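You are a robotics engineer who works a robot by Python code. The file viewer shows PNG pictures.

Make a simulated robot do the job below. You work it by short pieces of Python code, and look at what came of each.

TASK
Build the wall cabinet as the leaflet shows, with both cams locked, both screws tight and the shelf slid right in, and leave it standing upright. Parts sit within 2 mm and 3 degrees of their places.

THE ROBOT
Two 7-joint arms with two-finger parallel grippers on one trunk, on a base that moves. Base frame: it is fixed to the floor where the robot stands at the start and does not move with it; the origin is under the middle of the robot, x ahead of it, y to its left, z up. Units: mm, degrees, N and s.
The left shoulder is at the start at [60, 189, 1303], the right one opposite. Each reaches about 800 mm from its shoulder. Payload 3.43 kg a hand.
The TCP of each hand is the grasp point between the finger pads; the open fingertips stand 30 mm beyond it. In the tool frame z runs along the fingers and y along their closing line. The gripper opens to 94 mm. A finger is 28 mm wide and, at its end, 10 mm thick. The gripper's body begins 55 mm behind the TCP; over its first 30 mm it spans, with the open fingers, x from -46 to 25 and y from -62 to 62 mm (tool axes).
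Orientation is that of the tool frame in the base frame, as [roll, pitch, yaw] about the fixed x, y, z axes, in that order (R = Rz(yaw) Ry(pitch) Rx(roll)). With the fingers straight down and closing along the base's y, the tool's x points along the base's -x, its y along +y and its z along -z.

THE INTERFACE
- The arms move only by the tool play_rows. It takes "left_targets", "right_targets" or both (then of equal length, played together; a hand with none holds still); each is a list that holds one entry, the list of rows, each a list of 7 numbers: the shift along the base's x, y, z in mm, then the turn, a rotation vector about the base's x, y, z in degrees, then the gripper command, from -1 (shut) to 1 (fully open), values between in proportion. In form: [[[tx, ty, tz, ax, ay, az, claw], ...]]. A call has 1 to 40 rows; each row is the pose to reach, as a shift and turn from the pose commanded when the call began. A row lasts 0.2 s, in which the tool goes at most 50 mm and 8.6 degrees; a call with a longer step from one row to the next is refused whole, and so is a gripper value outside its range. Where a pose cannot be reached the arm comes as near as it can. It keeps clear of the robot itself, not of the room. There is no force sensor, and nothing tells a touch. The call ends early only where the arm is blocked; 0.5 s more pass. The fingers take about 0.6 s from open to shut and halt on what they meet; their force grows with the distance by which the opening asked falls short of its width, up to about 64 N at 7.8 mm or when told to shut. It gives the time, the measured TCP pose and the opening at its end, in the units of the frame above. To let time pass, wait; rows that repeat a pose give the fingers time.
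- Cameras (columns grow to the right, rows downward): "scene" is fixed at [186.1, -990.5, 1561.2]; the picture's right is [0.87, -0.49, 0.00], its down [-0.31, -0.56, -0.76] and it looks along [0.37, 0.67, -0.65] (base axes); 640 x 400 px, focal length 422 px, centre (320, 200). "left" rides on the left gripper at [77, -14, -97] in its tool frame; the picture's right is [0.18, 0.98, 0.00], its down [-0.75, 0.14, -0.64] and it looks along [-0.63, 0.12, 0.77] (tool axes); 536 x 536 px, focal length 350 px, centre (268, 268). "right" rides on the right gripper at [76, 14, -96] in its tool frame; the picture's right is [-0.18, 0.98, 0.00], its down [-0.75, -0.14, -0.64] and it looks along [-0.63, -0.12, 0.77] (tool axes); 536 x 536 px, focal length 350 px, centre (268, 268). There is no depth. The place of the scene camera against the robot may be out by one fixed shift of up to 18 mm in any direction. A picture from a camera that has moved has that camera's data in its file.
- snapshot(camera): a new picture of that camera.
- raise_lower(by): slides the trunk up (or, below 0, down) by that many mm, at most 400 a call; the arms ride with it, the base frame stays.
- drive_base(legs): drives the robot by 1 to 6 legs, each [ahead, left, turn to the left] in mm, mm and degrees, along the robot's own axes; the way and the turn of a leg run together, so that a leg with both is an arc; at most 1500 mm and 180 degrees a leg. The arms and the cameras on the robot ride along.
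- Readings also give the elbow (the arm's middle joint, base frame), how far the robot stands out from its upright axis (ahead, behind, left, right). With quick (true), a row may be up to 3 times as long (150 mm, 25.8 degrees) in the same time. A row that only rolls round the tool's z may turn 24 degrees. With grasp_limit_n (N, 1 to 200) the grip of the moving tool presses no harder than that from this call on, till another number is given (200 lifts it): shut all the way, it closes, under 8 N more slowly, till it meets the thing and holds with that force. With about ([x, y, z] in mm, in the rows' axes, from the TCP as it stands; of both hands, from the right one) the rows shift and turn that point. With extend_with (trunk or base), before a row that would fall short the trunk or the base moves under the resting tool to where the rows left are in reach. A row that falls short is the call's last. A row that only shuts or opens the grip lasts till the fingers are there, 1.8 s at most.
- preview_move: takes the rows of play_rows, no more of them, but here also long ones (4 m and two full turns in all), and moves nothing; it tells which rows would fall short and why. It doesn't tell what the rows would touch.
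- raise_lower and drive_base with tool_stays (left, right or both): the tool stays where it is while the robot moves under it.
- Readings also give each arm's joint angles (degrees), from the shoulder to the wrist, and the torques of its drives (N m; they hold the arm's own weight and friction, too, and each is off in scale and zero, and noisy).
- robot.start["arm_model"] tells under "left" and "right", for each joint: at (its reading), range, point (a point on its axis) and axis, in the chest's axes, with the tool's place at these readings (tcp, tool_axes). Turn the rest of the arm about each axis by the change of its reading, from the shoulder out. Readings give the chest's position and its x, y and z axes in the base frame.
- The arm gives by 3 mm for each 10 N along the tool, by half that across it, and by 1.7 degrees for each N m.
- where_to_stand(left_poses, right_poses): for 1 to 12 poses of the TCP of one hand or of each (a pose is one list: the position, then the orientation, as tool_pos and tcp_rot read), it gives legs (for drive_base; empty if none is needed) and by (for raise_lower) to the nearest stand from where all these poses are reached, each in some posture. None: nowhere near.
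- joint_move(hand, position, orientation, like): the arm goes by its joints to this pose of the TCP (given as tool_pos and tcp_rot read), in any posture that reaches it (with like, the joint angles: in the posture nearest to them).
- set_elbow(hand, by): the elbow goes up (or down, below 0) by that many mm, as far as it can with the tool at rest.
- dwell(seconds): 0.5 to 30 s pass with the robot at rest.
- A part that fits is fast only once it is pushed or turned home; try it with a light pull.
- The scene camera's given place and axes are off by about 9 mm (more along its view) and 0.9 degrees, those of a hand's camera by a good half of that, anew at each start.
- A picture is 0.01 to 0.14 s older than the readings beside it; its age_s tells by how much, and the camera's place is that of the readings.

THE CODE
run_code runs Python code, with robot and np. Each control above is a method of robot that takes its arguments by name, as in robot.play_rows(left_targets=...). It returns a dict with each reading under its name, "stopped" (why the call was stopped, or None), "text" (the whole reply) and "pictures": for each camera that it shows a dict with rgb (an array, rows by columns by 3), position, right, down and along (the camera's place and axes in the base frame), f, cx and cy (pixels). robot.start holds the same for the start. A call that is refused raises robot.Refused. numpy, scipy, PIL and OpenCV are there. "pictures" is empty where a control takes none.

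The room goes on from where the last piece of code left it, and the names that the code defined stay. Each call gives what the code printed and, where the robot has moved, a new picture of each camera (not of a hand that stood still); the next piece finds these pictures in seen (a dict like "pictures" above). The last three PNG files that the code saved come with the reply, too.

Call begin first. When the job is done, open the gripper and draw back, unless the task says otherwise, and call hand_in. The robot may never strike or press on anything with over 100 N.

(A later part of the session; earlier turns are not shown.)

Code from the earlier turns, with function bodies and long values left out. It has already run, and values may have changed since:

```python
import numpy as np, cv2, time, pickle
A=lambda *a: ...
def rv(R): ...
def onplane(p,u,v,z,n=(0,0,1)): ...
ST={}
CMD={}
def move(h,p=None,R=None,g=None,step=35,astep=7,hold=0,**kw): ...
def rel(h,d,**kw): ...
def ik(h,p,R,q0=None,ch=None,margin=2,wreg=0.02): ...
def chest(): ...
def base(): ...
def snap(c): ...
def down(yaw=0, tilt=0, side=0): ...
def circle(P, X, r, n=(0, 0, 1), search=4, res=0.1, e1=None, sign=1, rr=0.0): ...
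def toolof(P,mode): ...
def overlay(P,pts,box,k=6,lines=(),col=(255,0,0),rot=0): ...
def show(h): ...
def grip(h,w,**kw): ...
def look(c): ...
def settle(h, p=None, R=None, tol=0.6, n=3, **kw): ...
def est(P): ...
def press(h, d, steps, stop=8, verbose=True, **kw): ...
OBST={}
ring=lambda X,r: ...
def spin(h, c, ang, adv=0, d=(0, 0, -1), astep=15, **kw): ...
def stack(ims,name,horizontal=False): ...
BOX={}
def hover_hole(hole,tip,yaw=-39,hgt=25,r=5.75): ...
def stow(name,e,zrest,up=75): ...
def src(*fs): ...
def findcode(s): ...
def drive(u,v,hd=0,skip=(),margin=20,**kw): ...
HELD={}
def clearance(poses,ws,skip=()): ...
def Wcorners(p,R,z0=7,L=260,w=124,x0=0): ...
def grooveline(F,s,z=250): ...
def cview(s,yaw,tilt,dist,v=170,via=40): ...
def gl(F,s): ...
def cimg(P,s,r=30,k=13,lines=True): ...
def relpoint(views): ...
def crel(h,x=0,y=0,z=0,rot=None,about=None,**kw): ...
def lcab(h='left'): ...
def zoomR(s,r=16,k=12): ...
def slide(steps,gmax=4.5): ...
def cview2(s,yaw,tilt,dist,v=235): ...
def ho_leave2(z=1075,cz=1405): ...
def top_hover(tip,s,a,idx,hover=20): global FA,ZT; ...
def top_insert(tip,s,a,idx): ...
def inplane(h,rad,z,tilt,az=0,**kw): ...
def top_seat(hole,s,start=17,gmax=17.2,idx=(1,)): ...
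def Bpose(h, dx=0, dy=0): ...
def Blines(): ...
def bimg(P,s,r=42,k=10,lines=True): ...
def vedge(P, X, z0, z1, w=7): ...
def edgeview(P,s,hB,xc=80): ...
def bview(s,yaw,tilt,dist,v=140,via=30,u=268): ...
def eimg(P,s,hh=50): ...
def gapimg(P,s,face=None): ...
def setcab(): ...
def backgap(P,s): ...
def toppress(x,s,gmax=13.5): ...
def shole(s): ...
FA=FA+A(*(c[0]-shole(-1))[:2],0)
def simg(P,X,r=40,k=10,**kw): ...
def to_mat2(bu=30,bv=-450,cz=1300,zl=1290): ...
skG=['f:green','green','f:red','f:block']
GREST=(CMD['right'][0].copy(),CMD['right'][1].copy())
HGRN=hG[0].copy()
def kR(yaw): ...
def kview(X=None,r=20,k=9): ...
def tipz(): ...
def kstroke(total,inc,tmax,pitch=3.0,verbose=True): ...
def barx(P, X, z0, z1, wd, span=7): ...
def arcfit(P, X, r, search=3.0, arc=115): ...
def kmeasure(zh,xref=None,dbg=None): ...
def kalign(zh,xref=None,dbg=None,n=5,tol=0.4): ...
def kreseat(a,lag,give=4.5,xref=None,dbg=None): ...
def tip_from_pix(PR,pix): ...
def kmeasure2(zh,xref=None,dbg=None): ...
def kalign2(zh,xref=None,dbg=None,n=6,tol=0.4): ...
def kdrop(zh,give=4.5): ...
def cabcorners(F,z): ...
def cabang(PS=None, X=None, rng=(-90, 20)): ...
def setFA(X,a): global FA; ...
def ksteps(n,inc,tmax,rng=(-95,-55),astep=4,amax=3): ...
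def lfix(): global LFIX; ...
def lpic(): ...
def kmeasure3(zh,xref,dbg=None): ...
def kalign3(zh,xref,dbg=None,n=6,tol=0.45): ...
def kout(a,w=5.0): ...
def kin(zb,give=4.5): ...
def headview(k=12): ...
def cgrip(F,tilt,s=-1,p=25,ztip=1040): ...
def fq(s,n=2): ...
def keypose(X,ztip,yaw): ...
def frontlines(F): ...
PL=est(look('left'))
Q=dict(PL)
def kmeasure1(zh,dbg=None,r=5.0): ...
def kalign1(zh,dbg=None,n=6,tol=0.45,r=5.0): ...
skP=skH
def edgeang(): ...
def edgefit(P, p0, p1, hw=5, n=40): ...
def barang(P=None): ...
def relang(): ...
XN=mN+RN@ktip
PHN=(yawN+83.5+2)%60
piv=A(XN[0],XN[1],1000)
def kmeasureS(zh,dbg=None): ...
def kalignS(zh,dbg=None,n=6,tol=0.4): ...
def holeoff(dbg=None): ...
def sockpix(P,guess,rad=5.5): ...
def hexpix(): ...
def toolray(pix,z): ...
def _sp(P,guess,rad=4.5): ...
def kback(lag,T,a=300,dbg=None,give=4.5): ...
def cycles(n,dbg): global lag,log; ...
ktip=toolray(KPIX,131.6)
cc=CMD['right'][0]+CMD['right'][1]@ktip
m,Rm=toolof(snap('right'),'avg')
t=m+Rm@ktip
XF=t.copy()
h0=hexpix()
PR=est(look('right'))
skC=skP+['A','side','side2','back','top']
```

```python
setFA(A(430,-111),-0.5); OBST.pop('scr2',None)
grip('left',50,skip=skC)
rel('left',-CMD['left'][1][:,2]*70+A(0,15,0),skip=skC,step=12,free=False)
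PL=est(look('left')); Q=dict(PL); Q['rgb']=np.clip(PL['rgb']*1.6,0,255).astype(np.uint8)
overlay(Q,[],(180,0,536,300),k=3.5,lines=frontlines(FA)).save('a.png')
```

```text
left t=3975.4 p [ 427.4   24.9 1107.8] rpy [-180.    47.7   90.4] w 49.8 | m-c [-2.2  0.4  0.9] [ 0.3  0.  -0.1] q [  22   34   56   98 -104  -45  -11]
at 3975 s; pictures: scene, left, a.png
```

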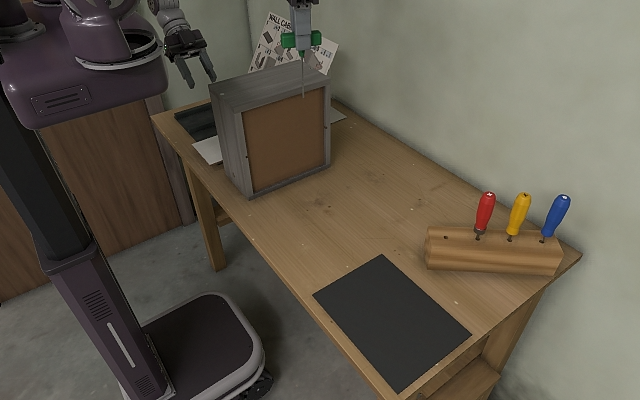

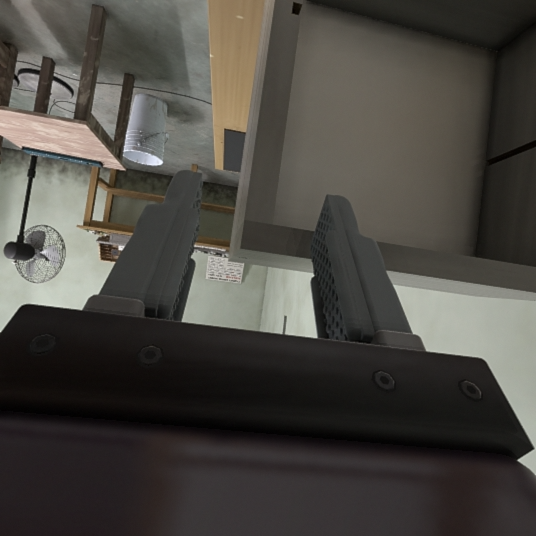

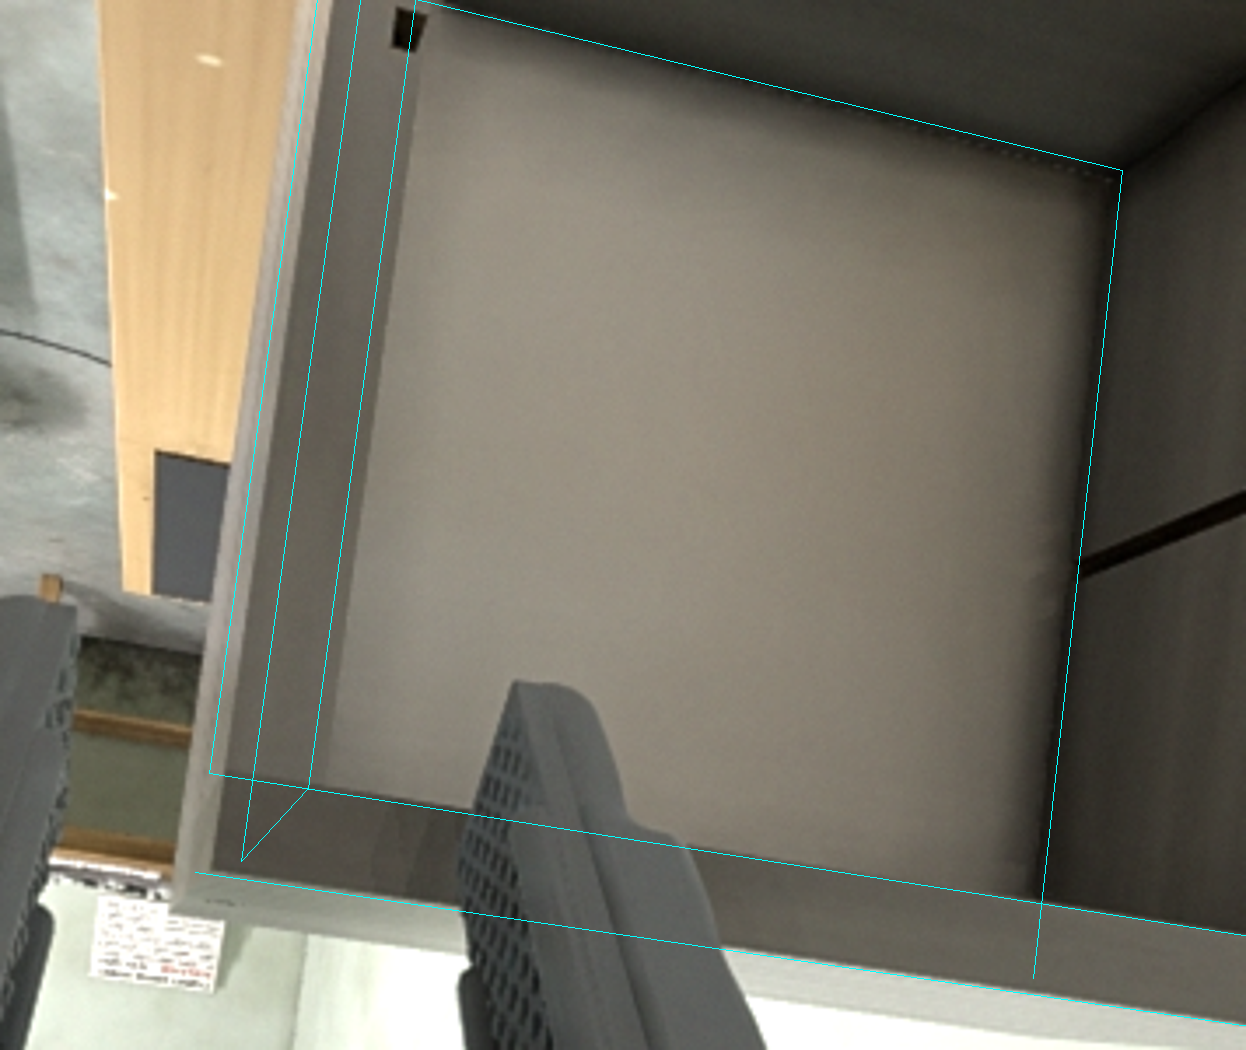

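```python
setFA(A(432.5,-111),-0.5)
move('left',A(560,70,1090),down(-90.5,48),step=25); PF1=est(look('left'))
p,R=cgrip(FA,50,s=1,p=19,ztip=1042); pre=p-R[:,2]*70+A(0,12,0)
print(clearance({'left':(pre,R),'right':CMD['right']},{'left':50,'right':21}))
move('left',pre,R,step=25)
PL=est(look('left')); Q=dict(PL); Q['rgb']=np.clip(PL['rgb']*1.6,0,255).astype(np.uint8)
overlay(Q,[],(0,0,356,300),k=3.5,lines=frontlines(FA)).save('a.png')
Q=dict(PF1); Q['rgb']=np.clip(PF1['rgb']*1.6,0,255).astype(np.uint8)
overlay(Q,[],(0,0,536,330),k=2.5,lines=frontlines(FA)).save('b.png')
```

```text
left t=3977.1 p [ 557.8   71.1 1089.4] rpy [-179.6   48.1   89.6] w 49.8 | m-c [-2.2  1.1 -0.6] [-0.1  0.3 -0.2] q [  21   53   36   78 -122  -54   16]
(np.float64(37.62362755948696), 'left finger - top')
left t=3978.9 p [ 686.4   26.7 1106.9] rpy [179.9  49.6  89.2] w 49.8 | m-c [-1.2  0.3  0.6] [ 0.4 -0.1 -0.2] q [  11   71   19   55 -124  -64   39]
at 3979 s; pictures: scene, left, a.png, b.png
```

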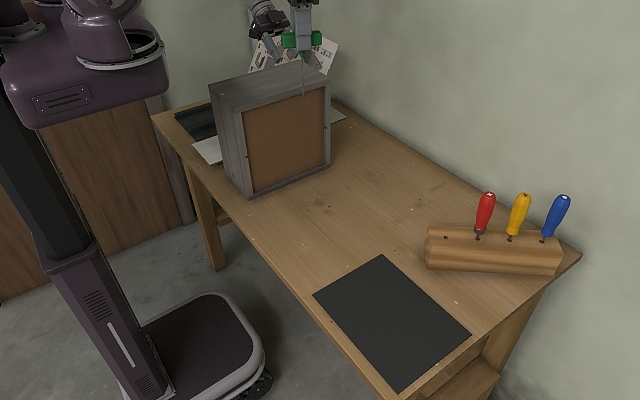

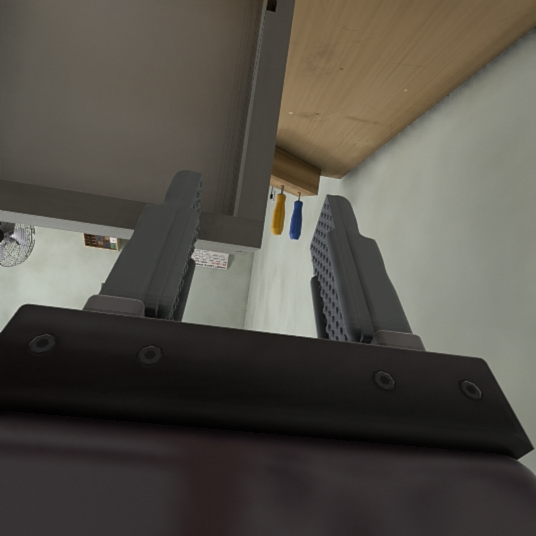

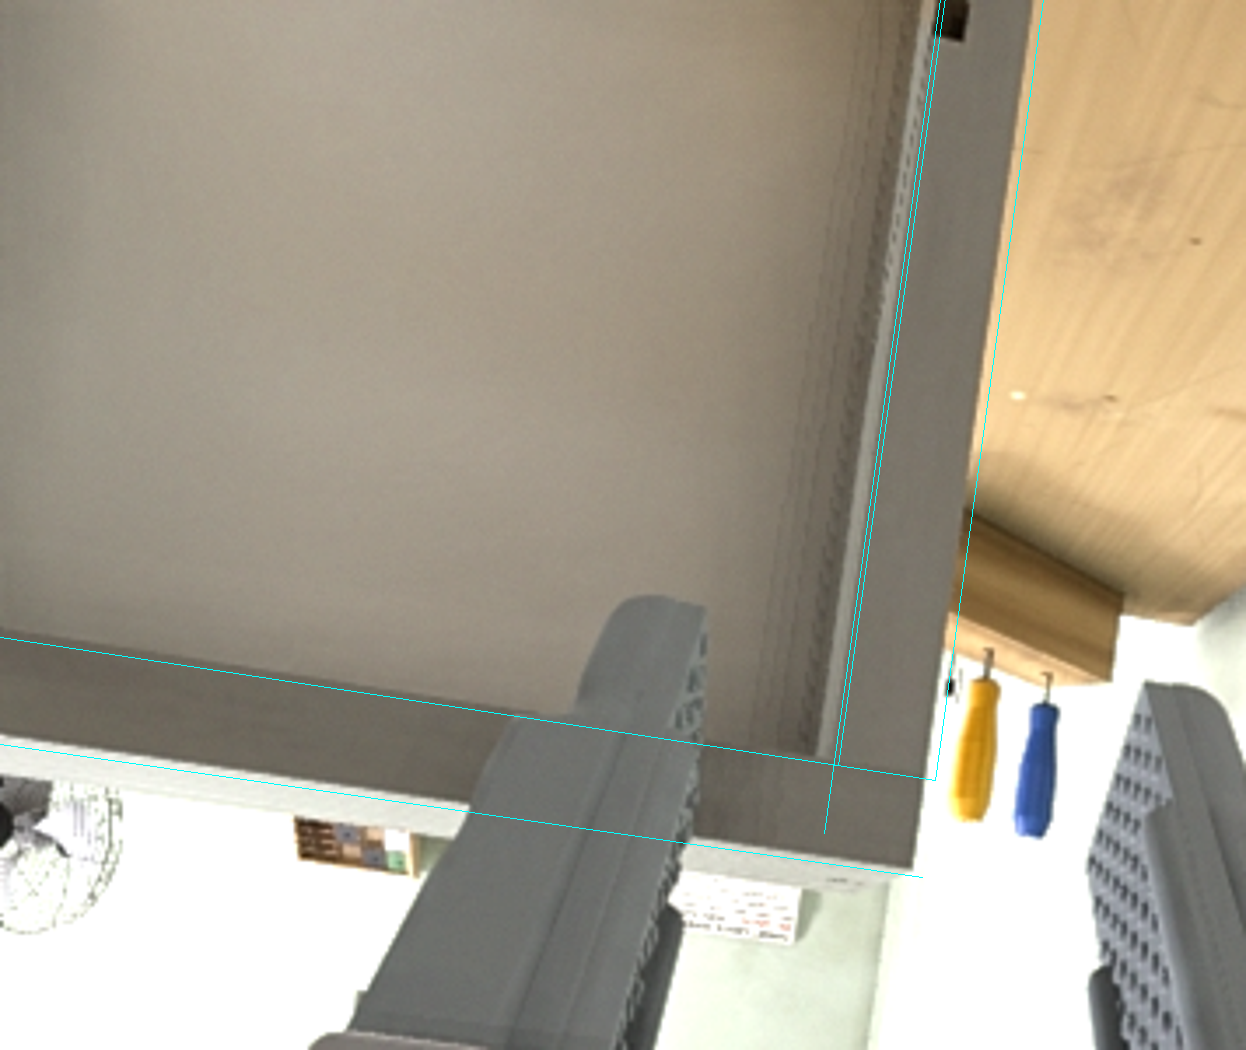

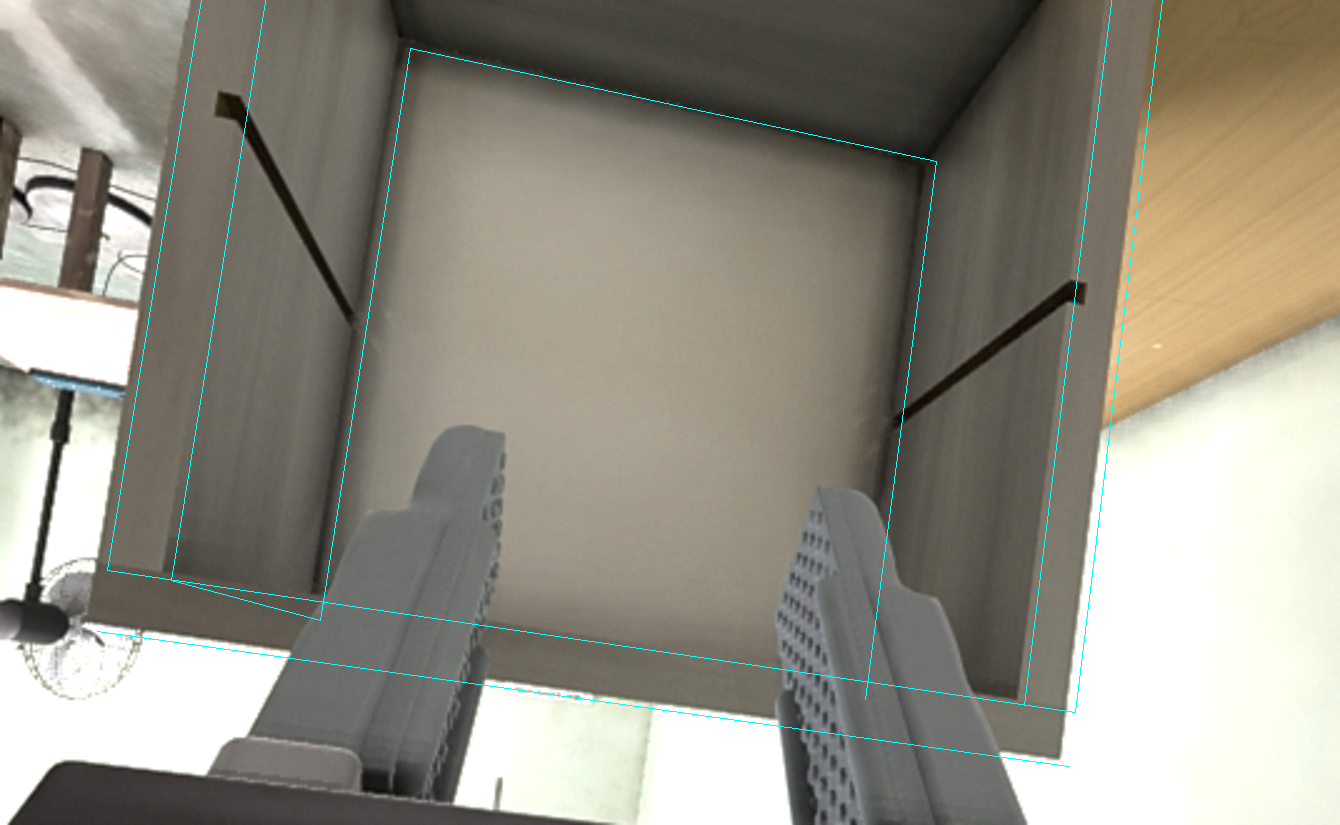

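```python
setFA(A(430.5,-111),-1.0)
p,R=cgrip(FA,50,s=1,p=19,ztip=1042)
move('left',p-R[:,2]*35,R,step=15,skip=skP,free=False); move('left',p,R,step=10,skip=skP,free=False)
grip('left',22,skip=skC); grip('left',0,skip=skC); show('left')
yaw=130; yaw=yaw-((yaw-(PHN-1.0))%60); print(yaw)
p,R=keypose(shole(-1),1140,yaw); move('right',p+A(20,-40,15),R,step=25,skip=skP); move('right',p,R,step=15,skip=skP)
p,R=keypose(shole(-1),1113,yaw); move('right',p,R,step=8,skip=skP,free=False)
PR=est(look('right')); p,R=PR['est']; t=p+R@ktip; simg(PR,t,r=24,k=12).save('a.png'); print(tipz())
```

```text
left t=3980.1 p [ 687.4  -15.5 1084.2] rpy [179.9  50.4  89.3] w 49.8 | m-c [ 1.1 -0.8  0.4] [-0.4 -0.1  0.4] q [   7   74   19   53 -120  -62   39]
left t=3981.3 p [ 686.8  -43.  1061.5] rpy [179.8  50.4  89.3] w 49.8 | m-c [ 1.1 -1.6  0.2] [-0.4 -0.1  0.5] q [   4   78   18   50 -117  -60   39]
left t=3982.5 p [ 686.4  -42.9 1061.6] rpy [179.9  50.4  89.3] w 19.8 | m-c [ 0.6 -1.4  0.3] [-0.4 -0.1  0.4] q [   4   78   18   50 -117  -60   39]
127.32797192115979
right t=3987.4 p [ 450.3 -150.7 1285.2] rpy [-179.4    0.4  -52.5] w 20.6 | m-c [ 0.8 -0.2 -1.4] [-0.   0.1  0.2] q [-29  -2  32 116   1  33 -99]
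right t=3988.5 p [ 429.1 -110.4 1272.7] rpy [-179.4    0.3  -52.7] w 20.6 | m-c [-0.4  0.1  1.1] [-0.1  0.1 -0. ] q [-38   1  33 115   0  30 -89]
right t=3989.7 p [ 428.2 -111.2 1245.3] rpy [-179.1    0.6  -52.7] w 20.6 | m-c [-1.3 -0.7  0.7] [ 0.3  0.  -0. ] q [-38   4  36 114   1  25 -90]
1113.6154285014154
at 3990 s; pictures: scene, right, left, a.png
```

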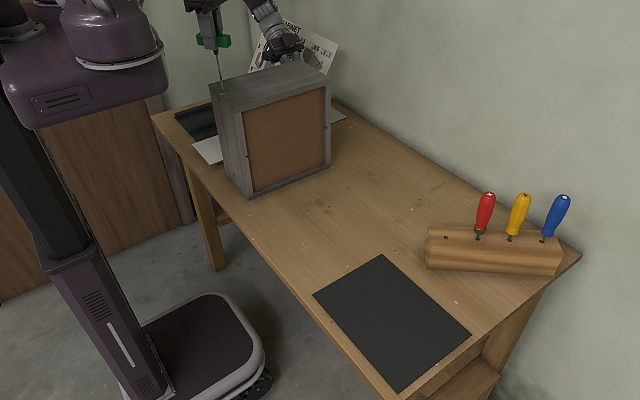

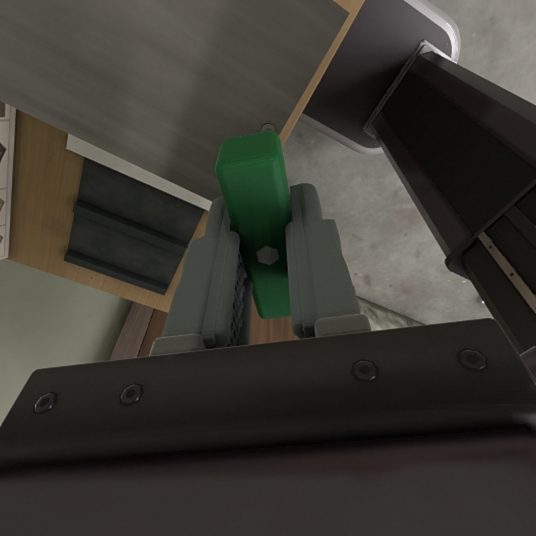

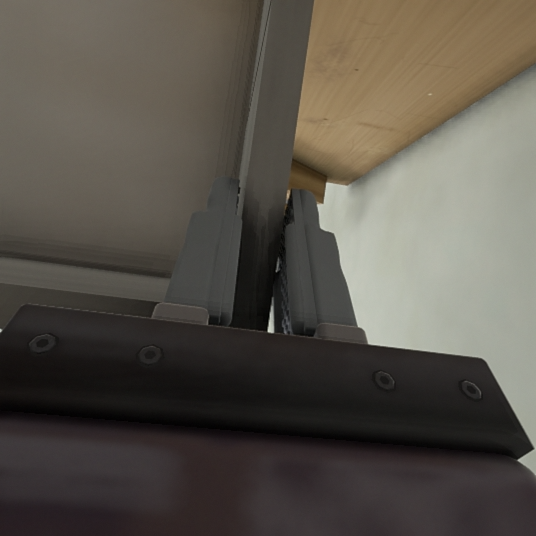

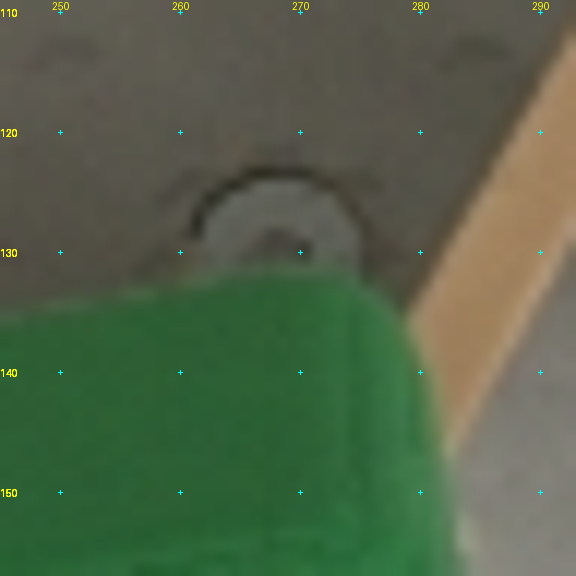

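```python
KPIX=(267.8,131.8); ktip=toolray(KPIX,131.6)
dbg=[]; d,s=kmeasure1(1101.4,dbg); print(d,s)
rel('right',d*0.8+A(0,0,-7),quiet=True,free=False,step=3,tol=20,skip=skP)
kalign1(1101.4,dbg); ok=kin(1098.6); stack(dbg,'b.png',True)
def ksmall(n,inc,tmax):
    cc=CMD['right'][0]+CMD['right'][1]@ktip
    for i in range(n):
        spin('right',cc,inc,astep=1.5,skip=skP); m,Rm=toolof(snap('right'),'avg'); t=ST['right_joint torques'][6]; lg=rv(Rm@CMD['right'][1].T)[2]
        print(i,'z %.1f'%(m+Rm@ktip)[2],'t7',t,'q7',ST['right_joint angles'][6],'lag %.1f'%lg,'w',ST['right_grip_width'],'off',(m+Rm@ktip-cc)[:2].round(1))
        if t>tmax or ST['right_grip_width']>21.5: break
if ok: ksmall(7,2.5,2.12)
```

```text
[-1.96  3.5  -0.  ] 1.8
    err [-0.92  0.79] 1.9 tipz 1106.6
    err [-0.92  0.79] 2.0 tipz 1106.6
    err [0.14 0.18] 1.8 tipz 1106.2
  drop True [-0.5] q7 -88.7
0 z 1098.2 t7 -0.07 q7 -85.3 lag -0.1 w 20.6 off [ 2.5 -0.2]
1 z 1099.3 t7 0.48 q7 -83.2 lag 0.8 w 20.6 off [2.  0.4]
2 z 1099.9 t7 1.12 q7 -81.6 lag 2.6 w 20.6 off [1.7 0.7]
3 z 1099.0 t7 1.59 q7 -80.7 lag 3.5 w 21.1 off [1.7 0.8]
4 z 1099.6 t7 1.6 q7 -81.1 lag 3.9 w 21.0 off [0.7 4.3]
5 z 1098.4 t7 1.94 q7 -78.2 lag 4.6 w 21.1 off [0.2 3.2]
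6 z 1098.3 t7 2.14 q7 -77.7 lag 4.8 w 21.4 off [1.1 4. ]
at 3998 s; pictures: scene, right, b.png
```

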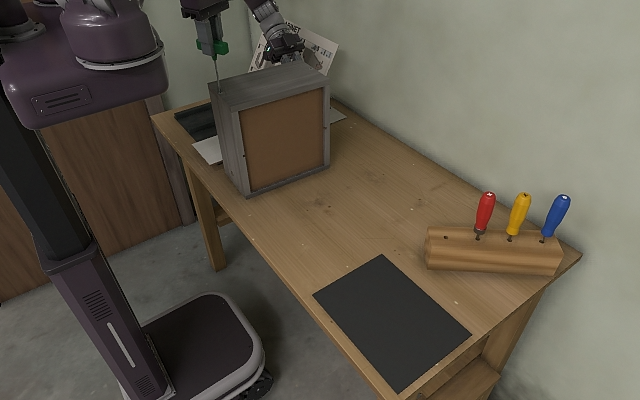

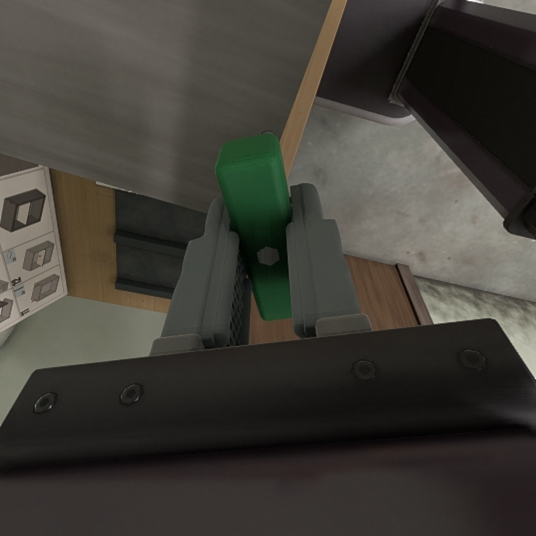

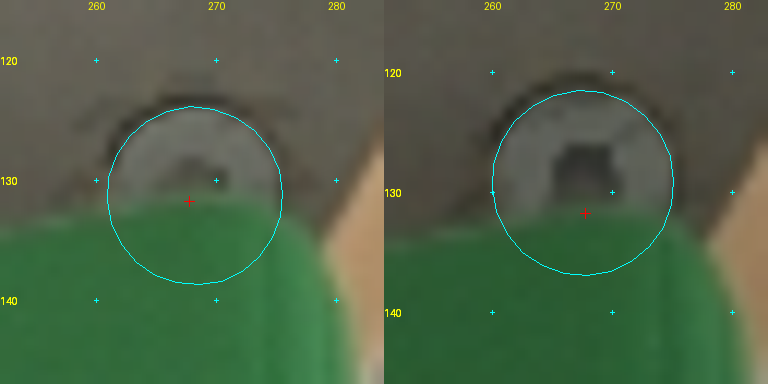

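```python
ksmall(1,2,2.3)
cc=CMD['right'][0]+CMD['right'][1]@ktip
for i in range(8):
    spin('right',cc,-3 if i<2 else -1.5,astep=1.5,skip=skP); t=ST['right_joint torques'][6]; print(t,ST['right_grip_width'])
    if t<0.06: break
m,Rm=toolof(snap('right'),'avg'); t=m+Rm@ktip; XN=t.copy(); h0=hexpix()
rel('right',(t-cc)*A(.7,.7,0)+A(0,0,t[2]-1-cc[2]),quiet=True,free=False,step=3,tol=20,skip=skP)
rel('right',[0,0,11],quiet=True,free=False,step=3,tol=20,skip=skP); print(h0,hexpix(),tipz(),XN)
rel('right',[0,0,25],quiet=True,skip=skP,step=10)
PR=est(look('right')); simg(PR,A(XN[0],XN[1],1098),r=22,k=14).save('a.png')
grip('left',50,skip=skC); rel('left',-CMD['left'][1][:,2]*70+A(-5,15,0),skip=skC,step=12,free=False)
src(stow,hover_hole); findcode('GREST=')
```

```text
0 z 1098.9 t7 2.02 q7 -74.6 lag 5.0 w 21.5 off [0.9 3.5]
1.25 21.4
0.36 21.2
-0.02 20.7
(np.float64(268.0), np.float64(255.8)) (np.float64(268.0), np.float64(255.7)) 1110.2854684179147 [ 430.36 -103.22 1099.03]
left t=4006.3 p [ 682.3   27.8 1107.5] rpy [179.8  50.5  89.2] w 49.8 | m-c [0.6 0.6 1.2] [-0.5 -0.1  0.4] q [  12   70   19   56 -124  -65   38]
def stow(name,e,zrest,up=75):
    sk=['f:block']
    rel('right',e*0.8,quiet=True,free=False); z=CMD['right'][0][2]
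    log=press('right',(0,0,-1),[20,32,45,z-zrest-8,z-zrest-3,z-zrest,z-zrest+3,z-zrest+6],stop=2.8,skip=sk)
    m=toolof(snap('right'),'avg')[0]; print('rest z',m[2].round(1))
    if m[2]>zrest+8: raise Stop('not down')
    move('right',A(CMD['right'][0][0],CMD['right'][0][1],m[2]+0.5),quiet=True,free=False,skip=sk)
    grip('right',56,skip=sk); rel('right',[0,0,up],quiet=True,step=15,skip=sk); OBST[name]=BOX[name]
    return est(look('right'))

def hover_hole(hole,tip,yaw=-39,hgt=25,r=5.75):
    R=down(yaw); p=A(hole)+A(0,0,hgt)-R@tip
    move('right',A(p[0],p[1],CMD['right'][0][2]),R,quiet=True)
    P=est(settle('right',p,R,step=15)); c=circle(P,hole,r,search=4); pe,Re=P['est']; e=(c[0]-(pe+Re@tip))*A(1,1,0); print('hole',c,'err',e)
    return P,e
at 4006 s; pictures: scene, right, left, a.png
```

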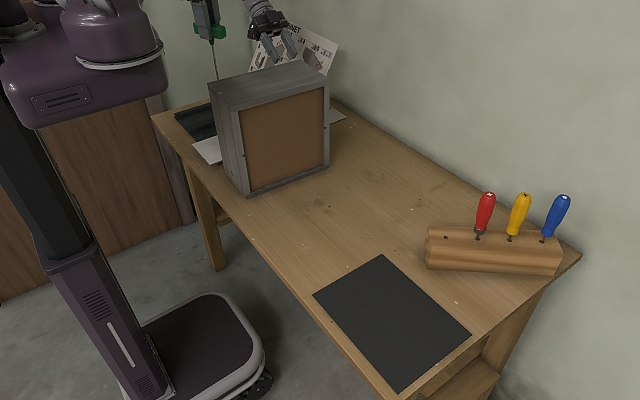

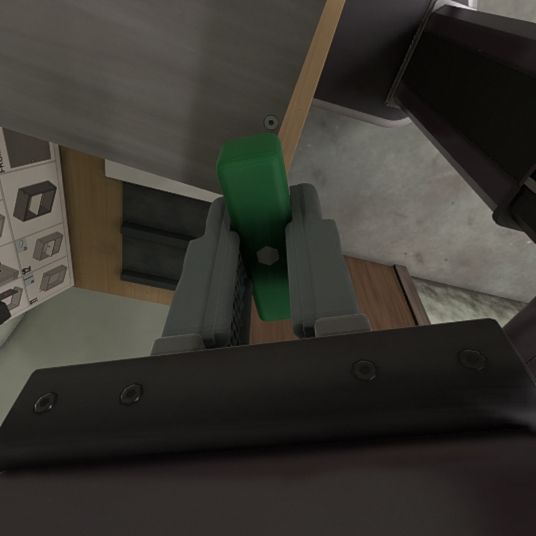

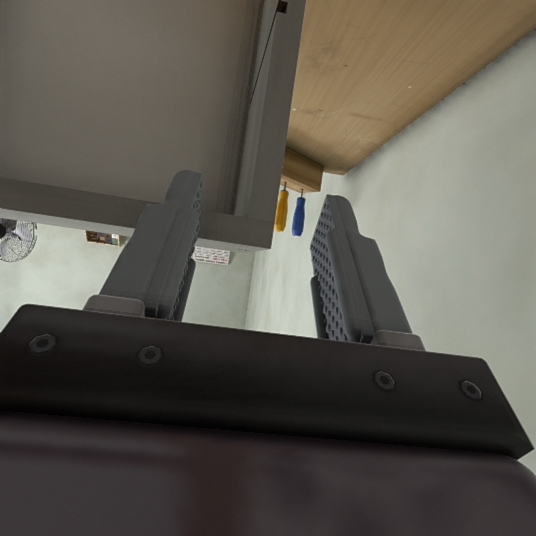

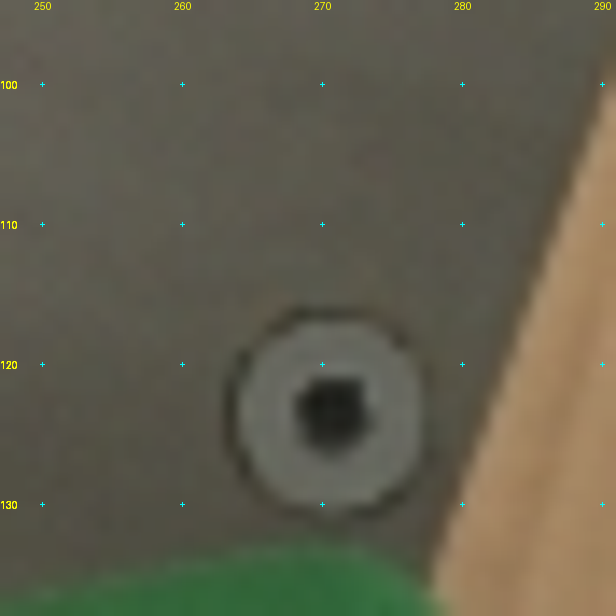

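```python
setFA(A(430.4,-103.5),-3.0)
move('left',A(600,60,1190),down(-90,50),step=25,quiet=True); move('left',A(500,80,1230),down(-80,50),step=25)
move('right',A(540,-280,1290),kR(49),step=30)
drive(170,-470,0); print(base(),chest()[0]); print(GREST,HGRN,skG,BOX['green'],OBST['red'])
show('left');show('right')
```

```text
left t=4009.4 p [ 500.8   78.4 1231. ] rpy [180.   49.9 100. ] w 49.8 | m-c [ 0.8 -1.6  1. ] [ 0.1  0.  -0. ] q [  28   21   40  106 -118  -55   16]
right t=4012.0 p [ 538.2 -279.9 1290. ] rpy [-179.2    0.3 -131. ] w 20.6 | m-c [-1.8  0.1  0. ] [-0.1 -0.  -0. ] q [ -2   8  26 108   0  37 -46]
base [ 169.5  -470.05    0.1 ] None stands out [450.0, 264.0, 385.0, 258.0]
[ 169.5  -470.05    0.1 ] [ 172.14 -474.72 1419.6 ]
(array([ 674.81, -632.96,  964.87]), array([[-0.66, -0.75, -0.  ],
       [-0.75,  0.66,  0.  ],
       [ 0.  ,  0.  , -1.  ]])) [ 674.8 -636.8  889. ] ['f:green', 'green', 'f:red', 'f:block'] (array([ 675., -632.,  925.]), array([13., 38., 35.]), array([[ 0.79,  0.62,  0.  ],
       [-0.62,  0.79, -0.  ],
       [-0.  ,  0.  ,  1.  ]]), True) (array([ 726., -681.,  955.]), array([17., 17., 64.]), array([[1., 0., 0.],
       [0., 1., 0.],
       [0., 0., 1.]]), True)
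left t=4014.9 p [ 531.7 -294.6 1230.3] rpy [-179.8   50.2  100.4] w 49.8 | m-c [0. 0. 0.] [0. 0. 0.] q [  28   21   40  106 -118  -56   16]
right t=4014.9 p [ 569.  -650.1 1289.6] rpy [-179.3    0.4 -131.2] w 20.6 | m-c [0. 0. 0.] [0. 0. 0.] q [ -2   8  26 108   0  37 -46]
at 4015 s; pictures: scene, right, left
```

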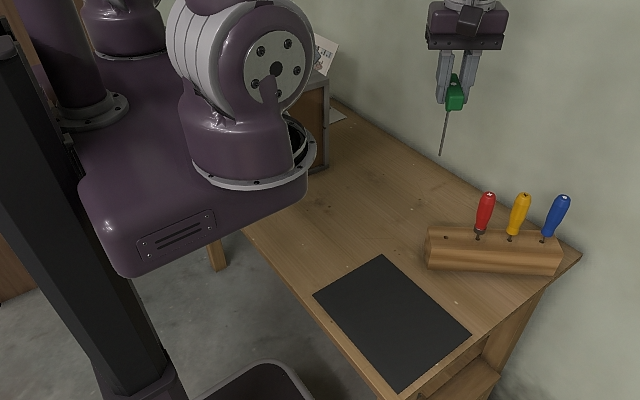

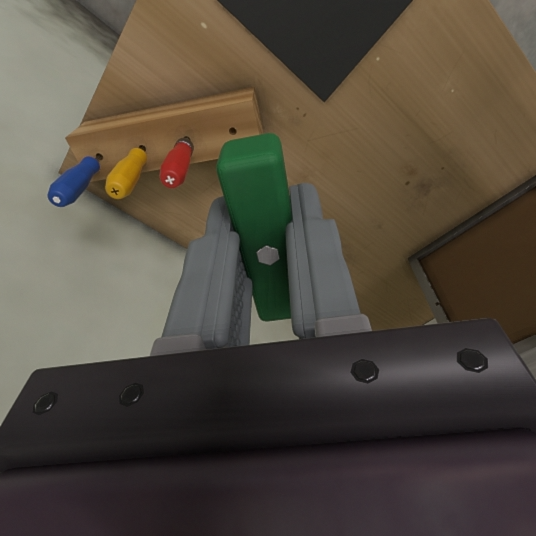

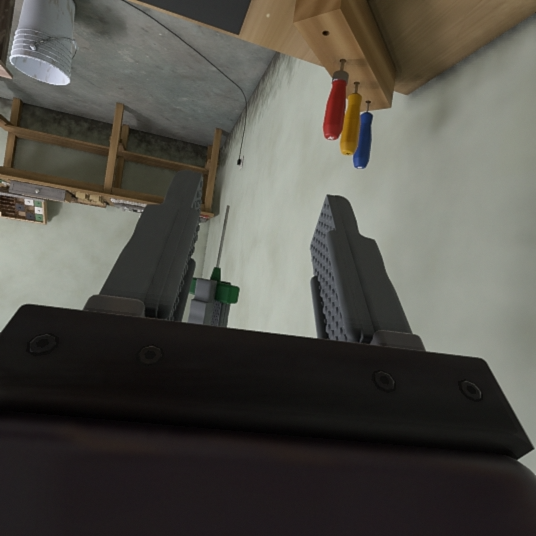

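```python
ktrue=toolray(KPIX,131.6)+A(0,0,3); R=kR(49)
p=HGRN+A(0,0,20)-R@ktrue
move('right',A(p[0],p[1],1130),R,step=30,skip=['f:red']); P=est(settle('right',p,R,step=15))
c=circle(P,HGRN,4.5,search=5); print(c); pe,Re=P['est']; print(pe+Re@ktrue)
simg(P,HGRN,r=22,k=12,lines=ring(c[0],4.5),pts=[pe+Re@ktrue]).save('a.png')
```

```text
right t=4016.7 p [ 674.3 -634.2 1132.1] rpy [-179.1    0.3 -131.1] w 20.6 | m-c [-0.9  0.3  2.1] [-0.2 -0.1 -0.1] q [ -4  44  27  79  -1  30 -45]
(array([ 672.95, -635.55,  889.  ]), 0.5898980498313904, 4.5)
[ 674.34 -637.51  910.23]
at 4019 s; pictures: scene, right, a.png
```

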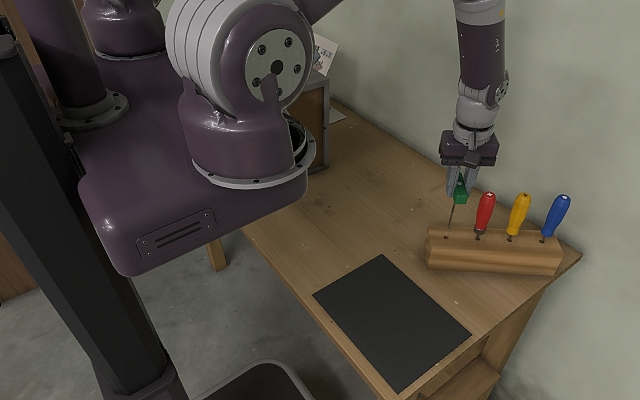

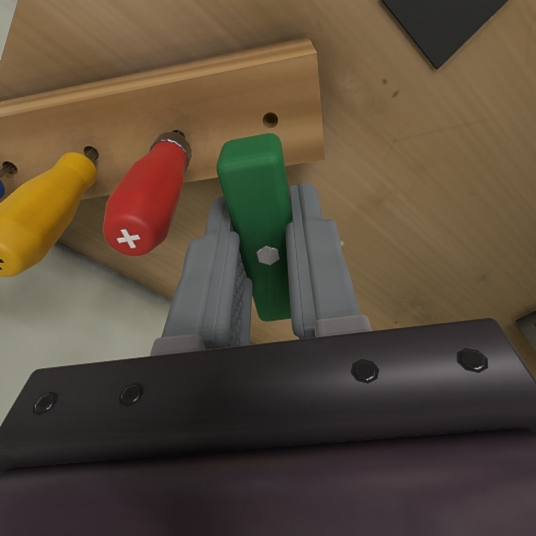

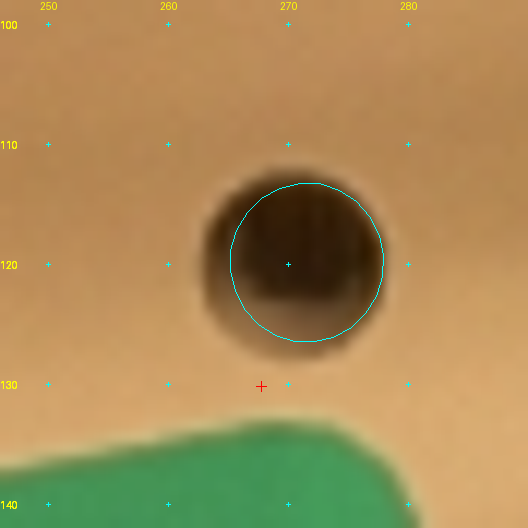

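```python
hc=onplane(P,270.4,120,889); kt=toolray((269,134.5),131.6)+A(0,0,3); e=(hc-(pe+Re@kt))*A(1,1,0); print(hc,e)
sk=skG+['held:block','held:table','held:red','red']
rel('right',e*0.9,quiet=True,free=False,skip=sk,margin=0)
z=CMD['right'][0][2]
log=press('right',(0,0,-1),[16,26,36,55,z-975,z-967],stop=3,skip=sk,margin=0); show('right')
```

```text
[ 673.49 -636.17  889.  ] [-1.69 -0.36 -0.  ]
  cmd 16.0 real 15.7 give 0.3 lat [1.4 0.  0. ] F [ 0. -0. -0.]
  cmd 26.0 real 19.3 give 6.7 lat [1.3 0.7 0. ] F [  3.   1. -15.]
right t=4022.2 p [ 674.3 -634.7 1024. ] rpy [-179.2    0.1 -130.6] w 20.6 | m-c [0.6 0.1 6.1] [-0.2  0.1  0.2] q [ -4  62  27  66  -1  24 -44]
at 4022 s; pictures: scene, right
```

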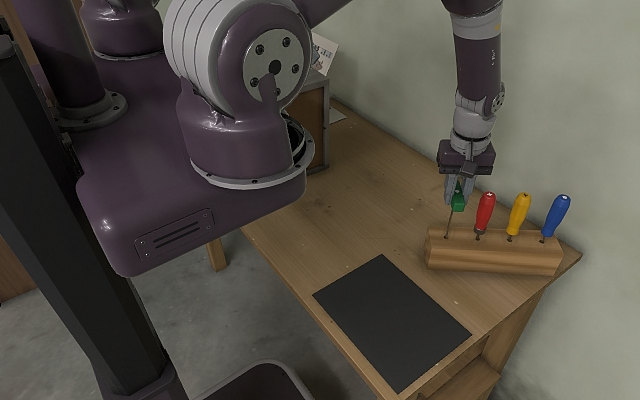

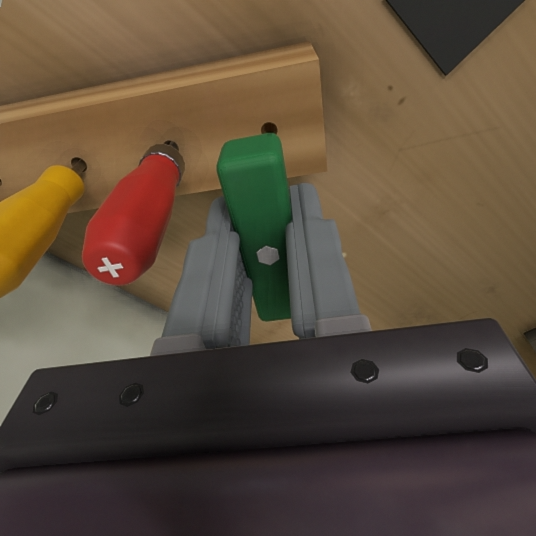

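```python
rel('right',[0,0,9],quiet=True,free=False,skip=sk,margin=0,step=3,tol=20)
P=est(look('right')); pe,Re=P['est']; t=pe+Re@kt; c=arcfit(P,A(t[0],t[1],889),5.5,search=6,arc=100); e=(c[0]-t)*A(1,1,0); print(c,e)
simg(P,t,r=22,k=12,lines=ring(c[0],5.5),pts=[t]).save('a.png')
if np.linalg.norm(e)<6:
    rel('right',e*0.95,quiet=True,free=False,skip=sk,margin=0,step=2)
    z=CMD['right'][0][2]
    log=press('right',(0,0,-1),[8,16,32,z-975,z-967],stop=3,skip=sk,margin=0); show('right')
```

```text
(array([ 673.82, -636.47,  889.  ]), np.float64(2.8958849304206757), array([ 0.61, -0.79,  0.  ])) [-0.12 -0.34 -0.  ]
  cmd 8.0 real 2.9 give 5.1 lat [-0.1  0.4  0. ] F [  3.   1. -13.]
right t=4024.4 p [ 673.7 -634.7 1023.3] rpy [-179.1    0.1 -131. ] w 20.6 | m-c [0.1 0.4 4.4] [-0.3  0.  -0.2] q [ -4  62  28  66  -1  24 -44]
at 4024 s; pictures: scene, a.png
```

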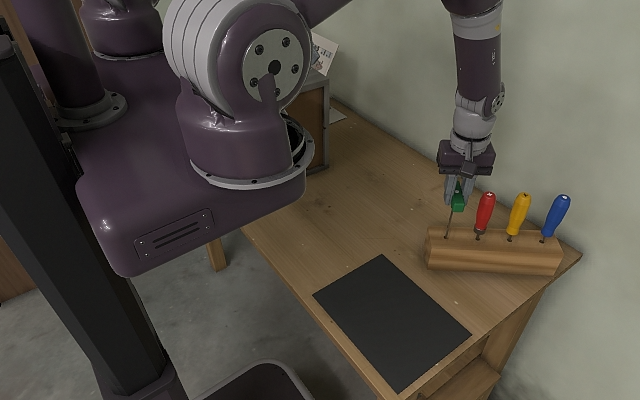

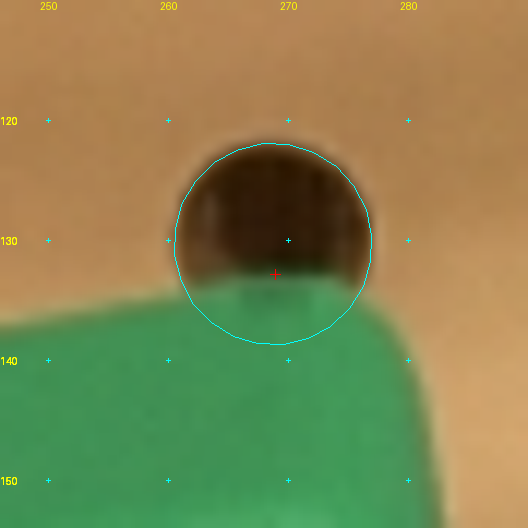

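```python
i1=simg(est(look('left')),HGRN,r=16,k=12)
rel('right',[0,0,7],quiet=True,free=False,skip=sk,margin=0,step=3,tol=20)
rel('right',CMD['right'][1][:,0]*A(1,1,0)*4.2,quiet=True,free=False,skip=sk,margin=0,step=2)
i2=simg(est(look('left')),HGRN,r=16,k=12); P=est(look('right')); i3=simg(P,HGRN,r=16,k=12)
stack([i1,i2,i3],'a.png',True)
z=CMD['right'][0][2]
log=press('right',(0,0,-1),[7,16,32,z-975,z-967],stop=3,skip=sk,margin=0); show('right')
```

```text
cmd 7.0 real 7.0 give -0.0 lat [0.5 0.3 0. ] F [-0.  0. -0.]
  cmd 16.0 real 16.2 give -0.2 lat [ 0.8 -0.1  0. ] F [-0. -0.  1.]
  cmd 32.0 real 31.7 give 0.3 lat [1.2 0.5 0. ] F [-0.  0.  1.]
  cmd 50.9 real 51.3 give -0.4 lat [ 0.7 -0.6  0. ] F [-1.  1.  1.]
  cmd 58.9 real 60.3 give -1.4 lat [-0.3  0.2  0. ] F [-0.  0.  1.]
right t=4032.3 p [ 670.7 -637.9  965.4] rpy [-179.4    0.3 -131. ] w 20.6 | m-c [-0.2  0.4 -1.6] [ 0.   0.1 -0.2] q [ -3  72  27  59  -1  21 -45]
at 4032 s; pictures: scene, right, a.png
```

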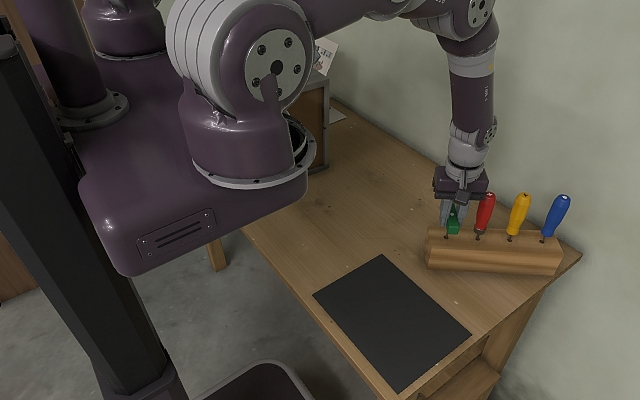

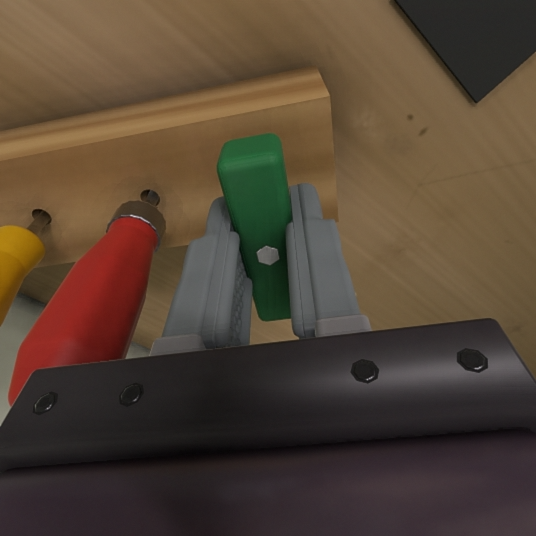

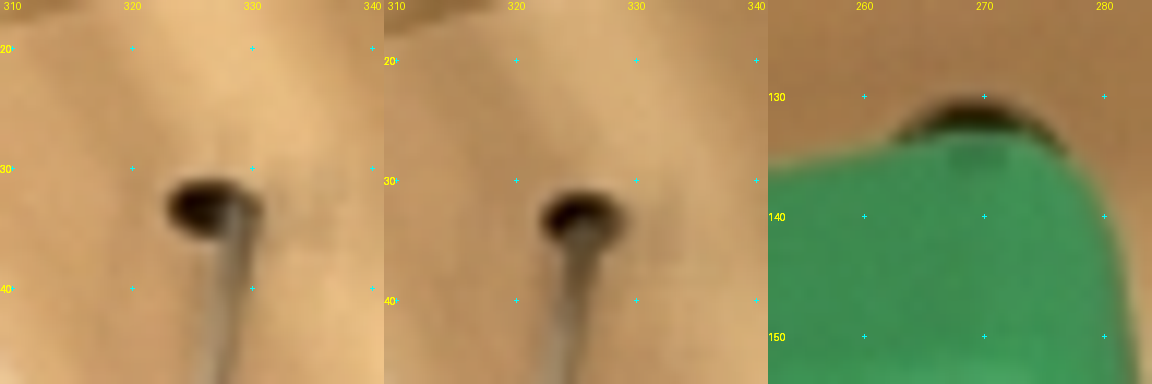

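```python
HELD.pop('right',None)
grip('right',28,skip=sk,margin=0); grip('right',40,skip=sk,margin=0)
rel('right',[0,0,60],quiet=True,step=10,skip=sk,margin=0,free=False); OBST['green']=BOX['green']
rel('right',[-30,20,110],step=25,skip=sk,margin=0)
simg(est(look('left')),HGRN+A(40,-40,50),r=80,k=4).rotate(180).save('a.png')
```

```text
right t=4037.2 p [ 641.1 -619.  1135.7] rpy [-179.4    0.2 -131. ] w 39.8 | m-c [ 0.2 -0.7 -1.3] [-0.   0.2 -0.2] q [ -6  38  31  85  -1  26 -42]
at 4037 s; pictures: scene, right, a.png
```

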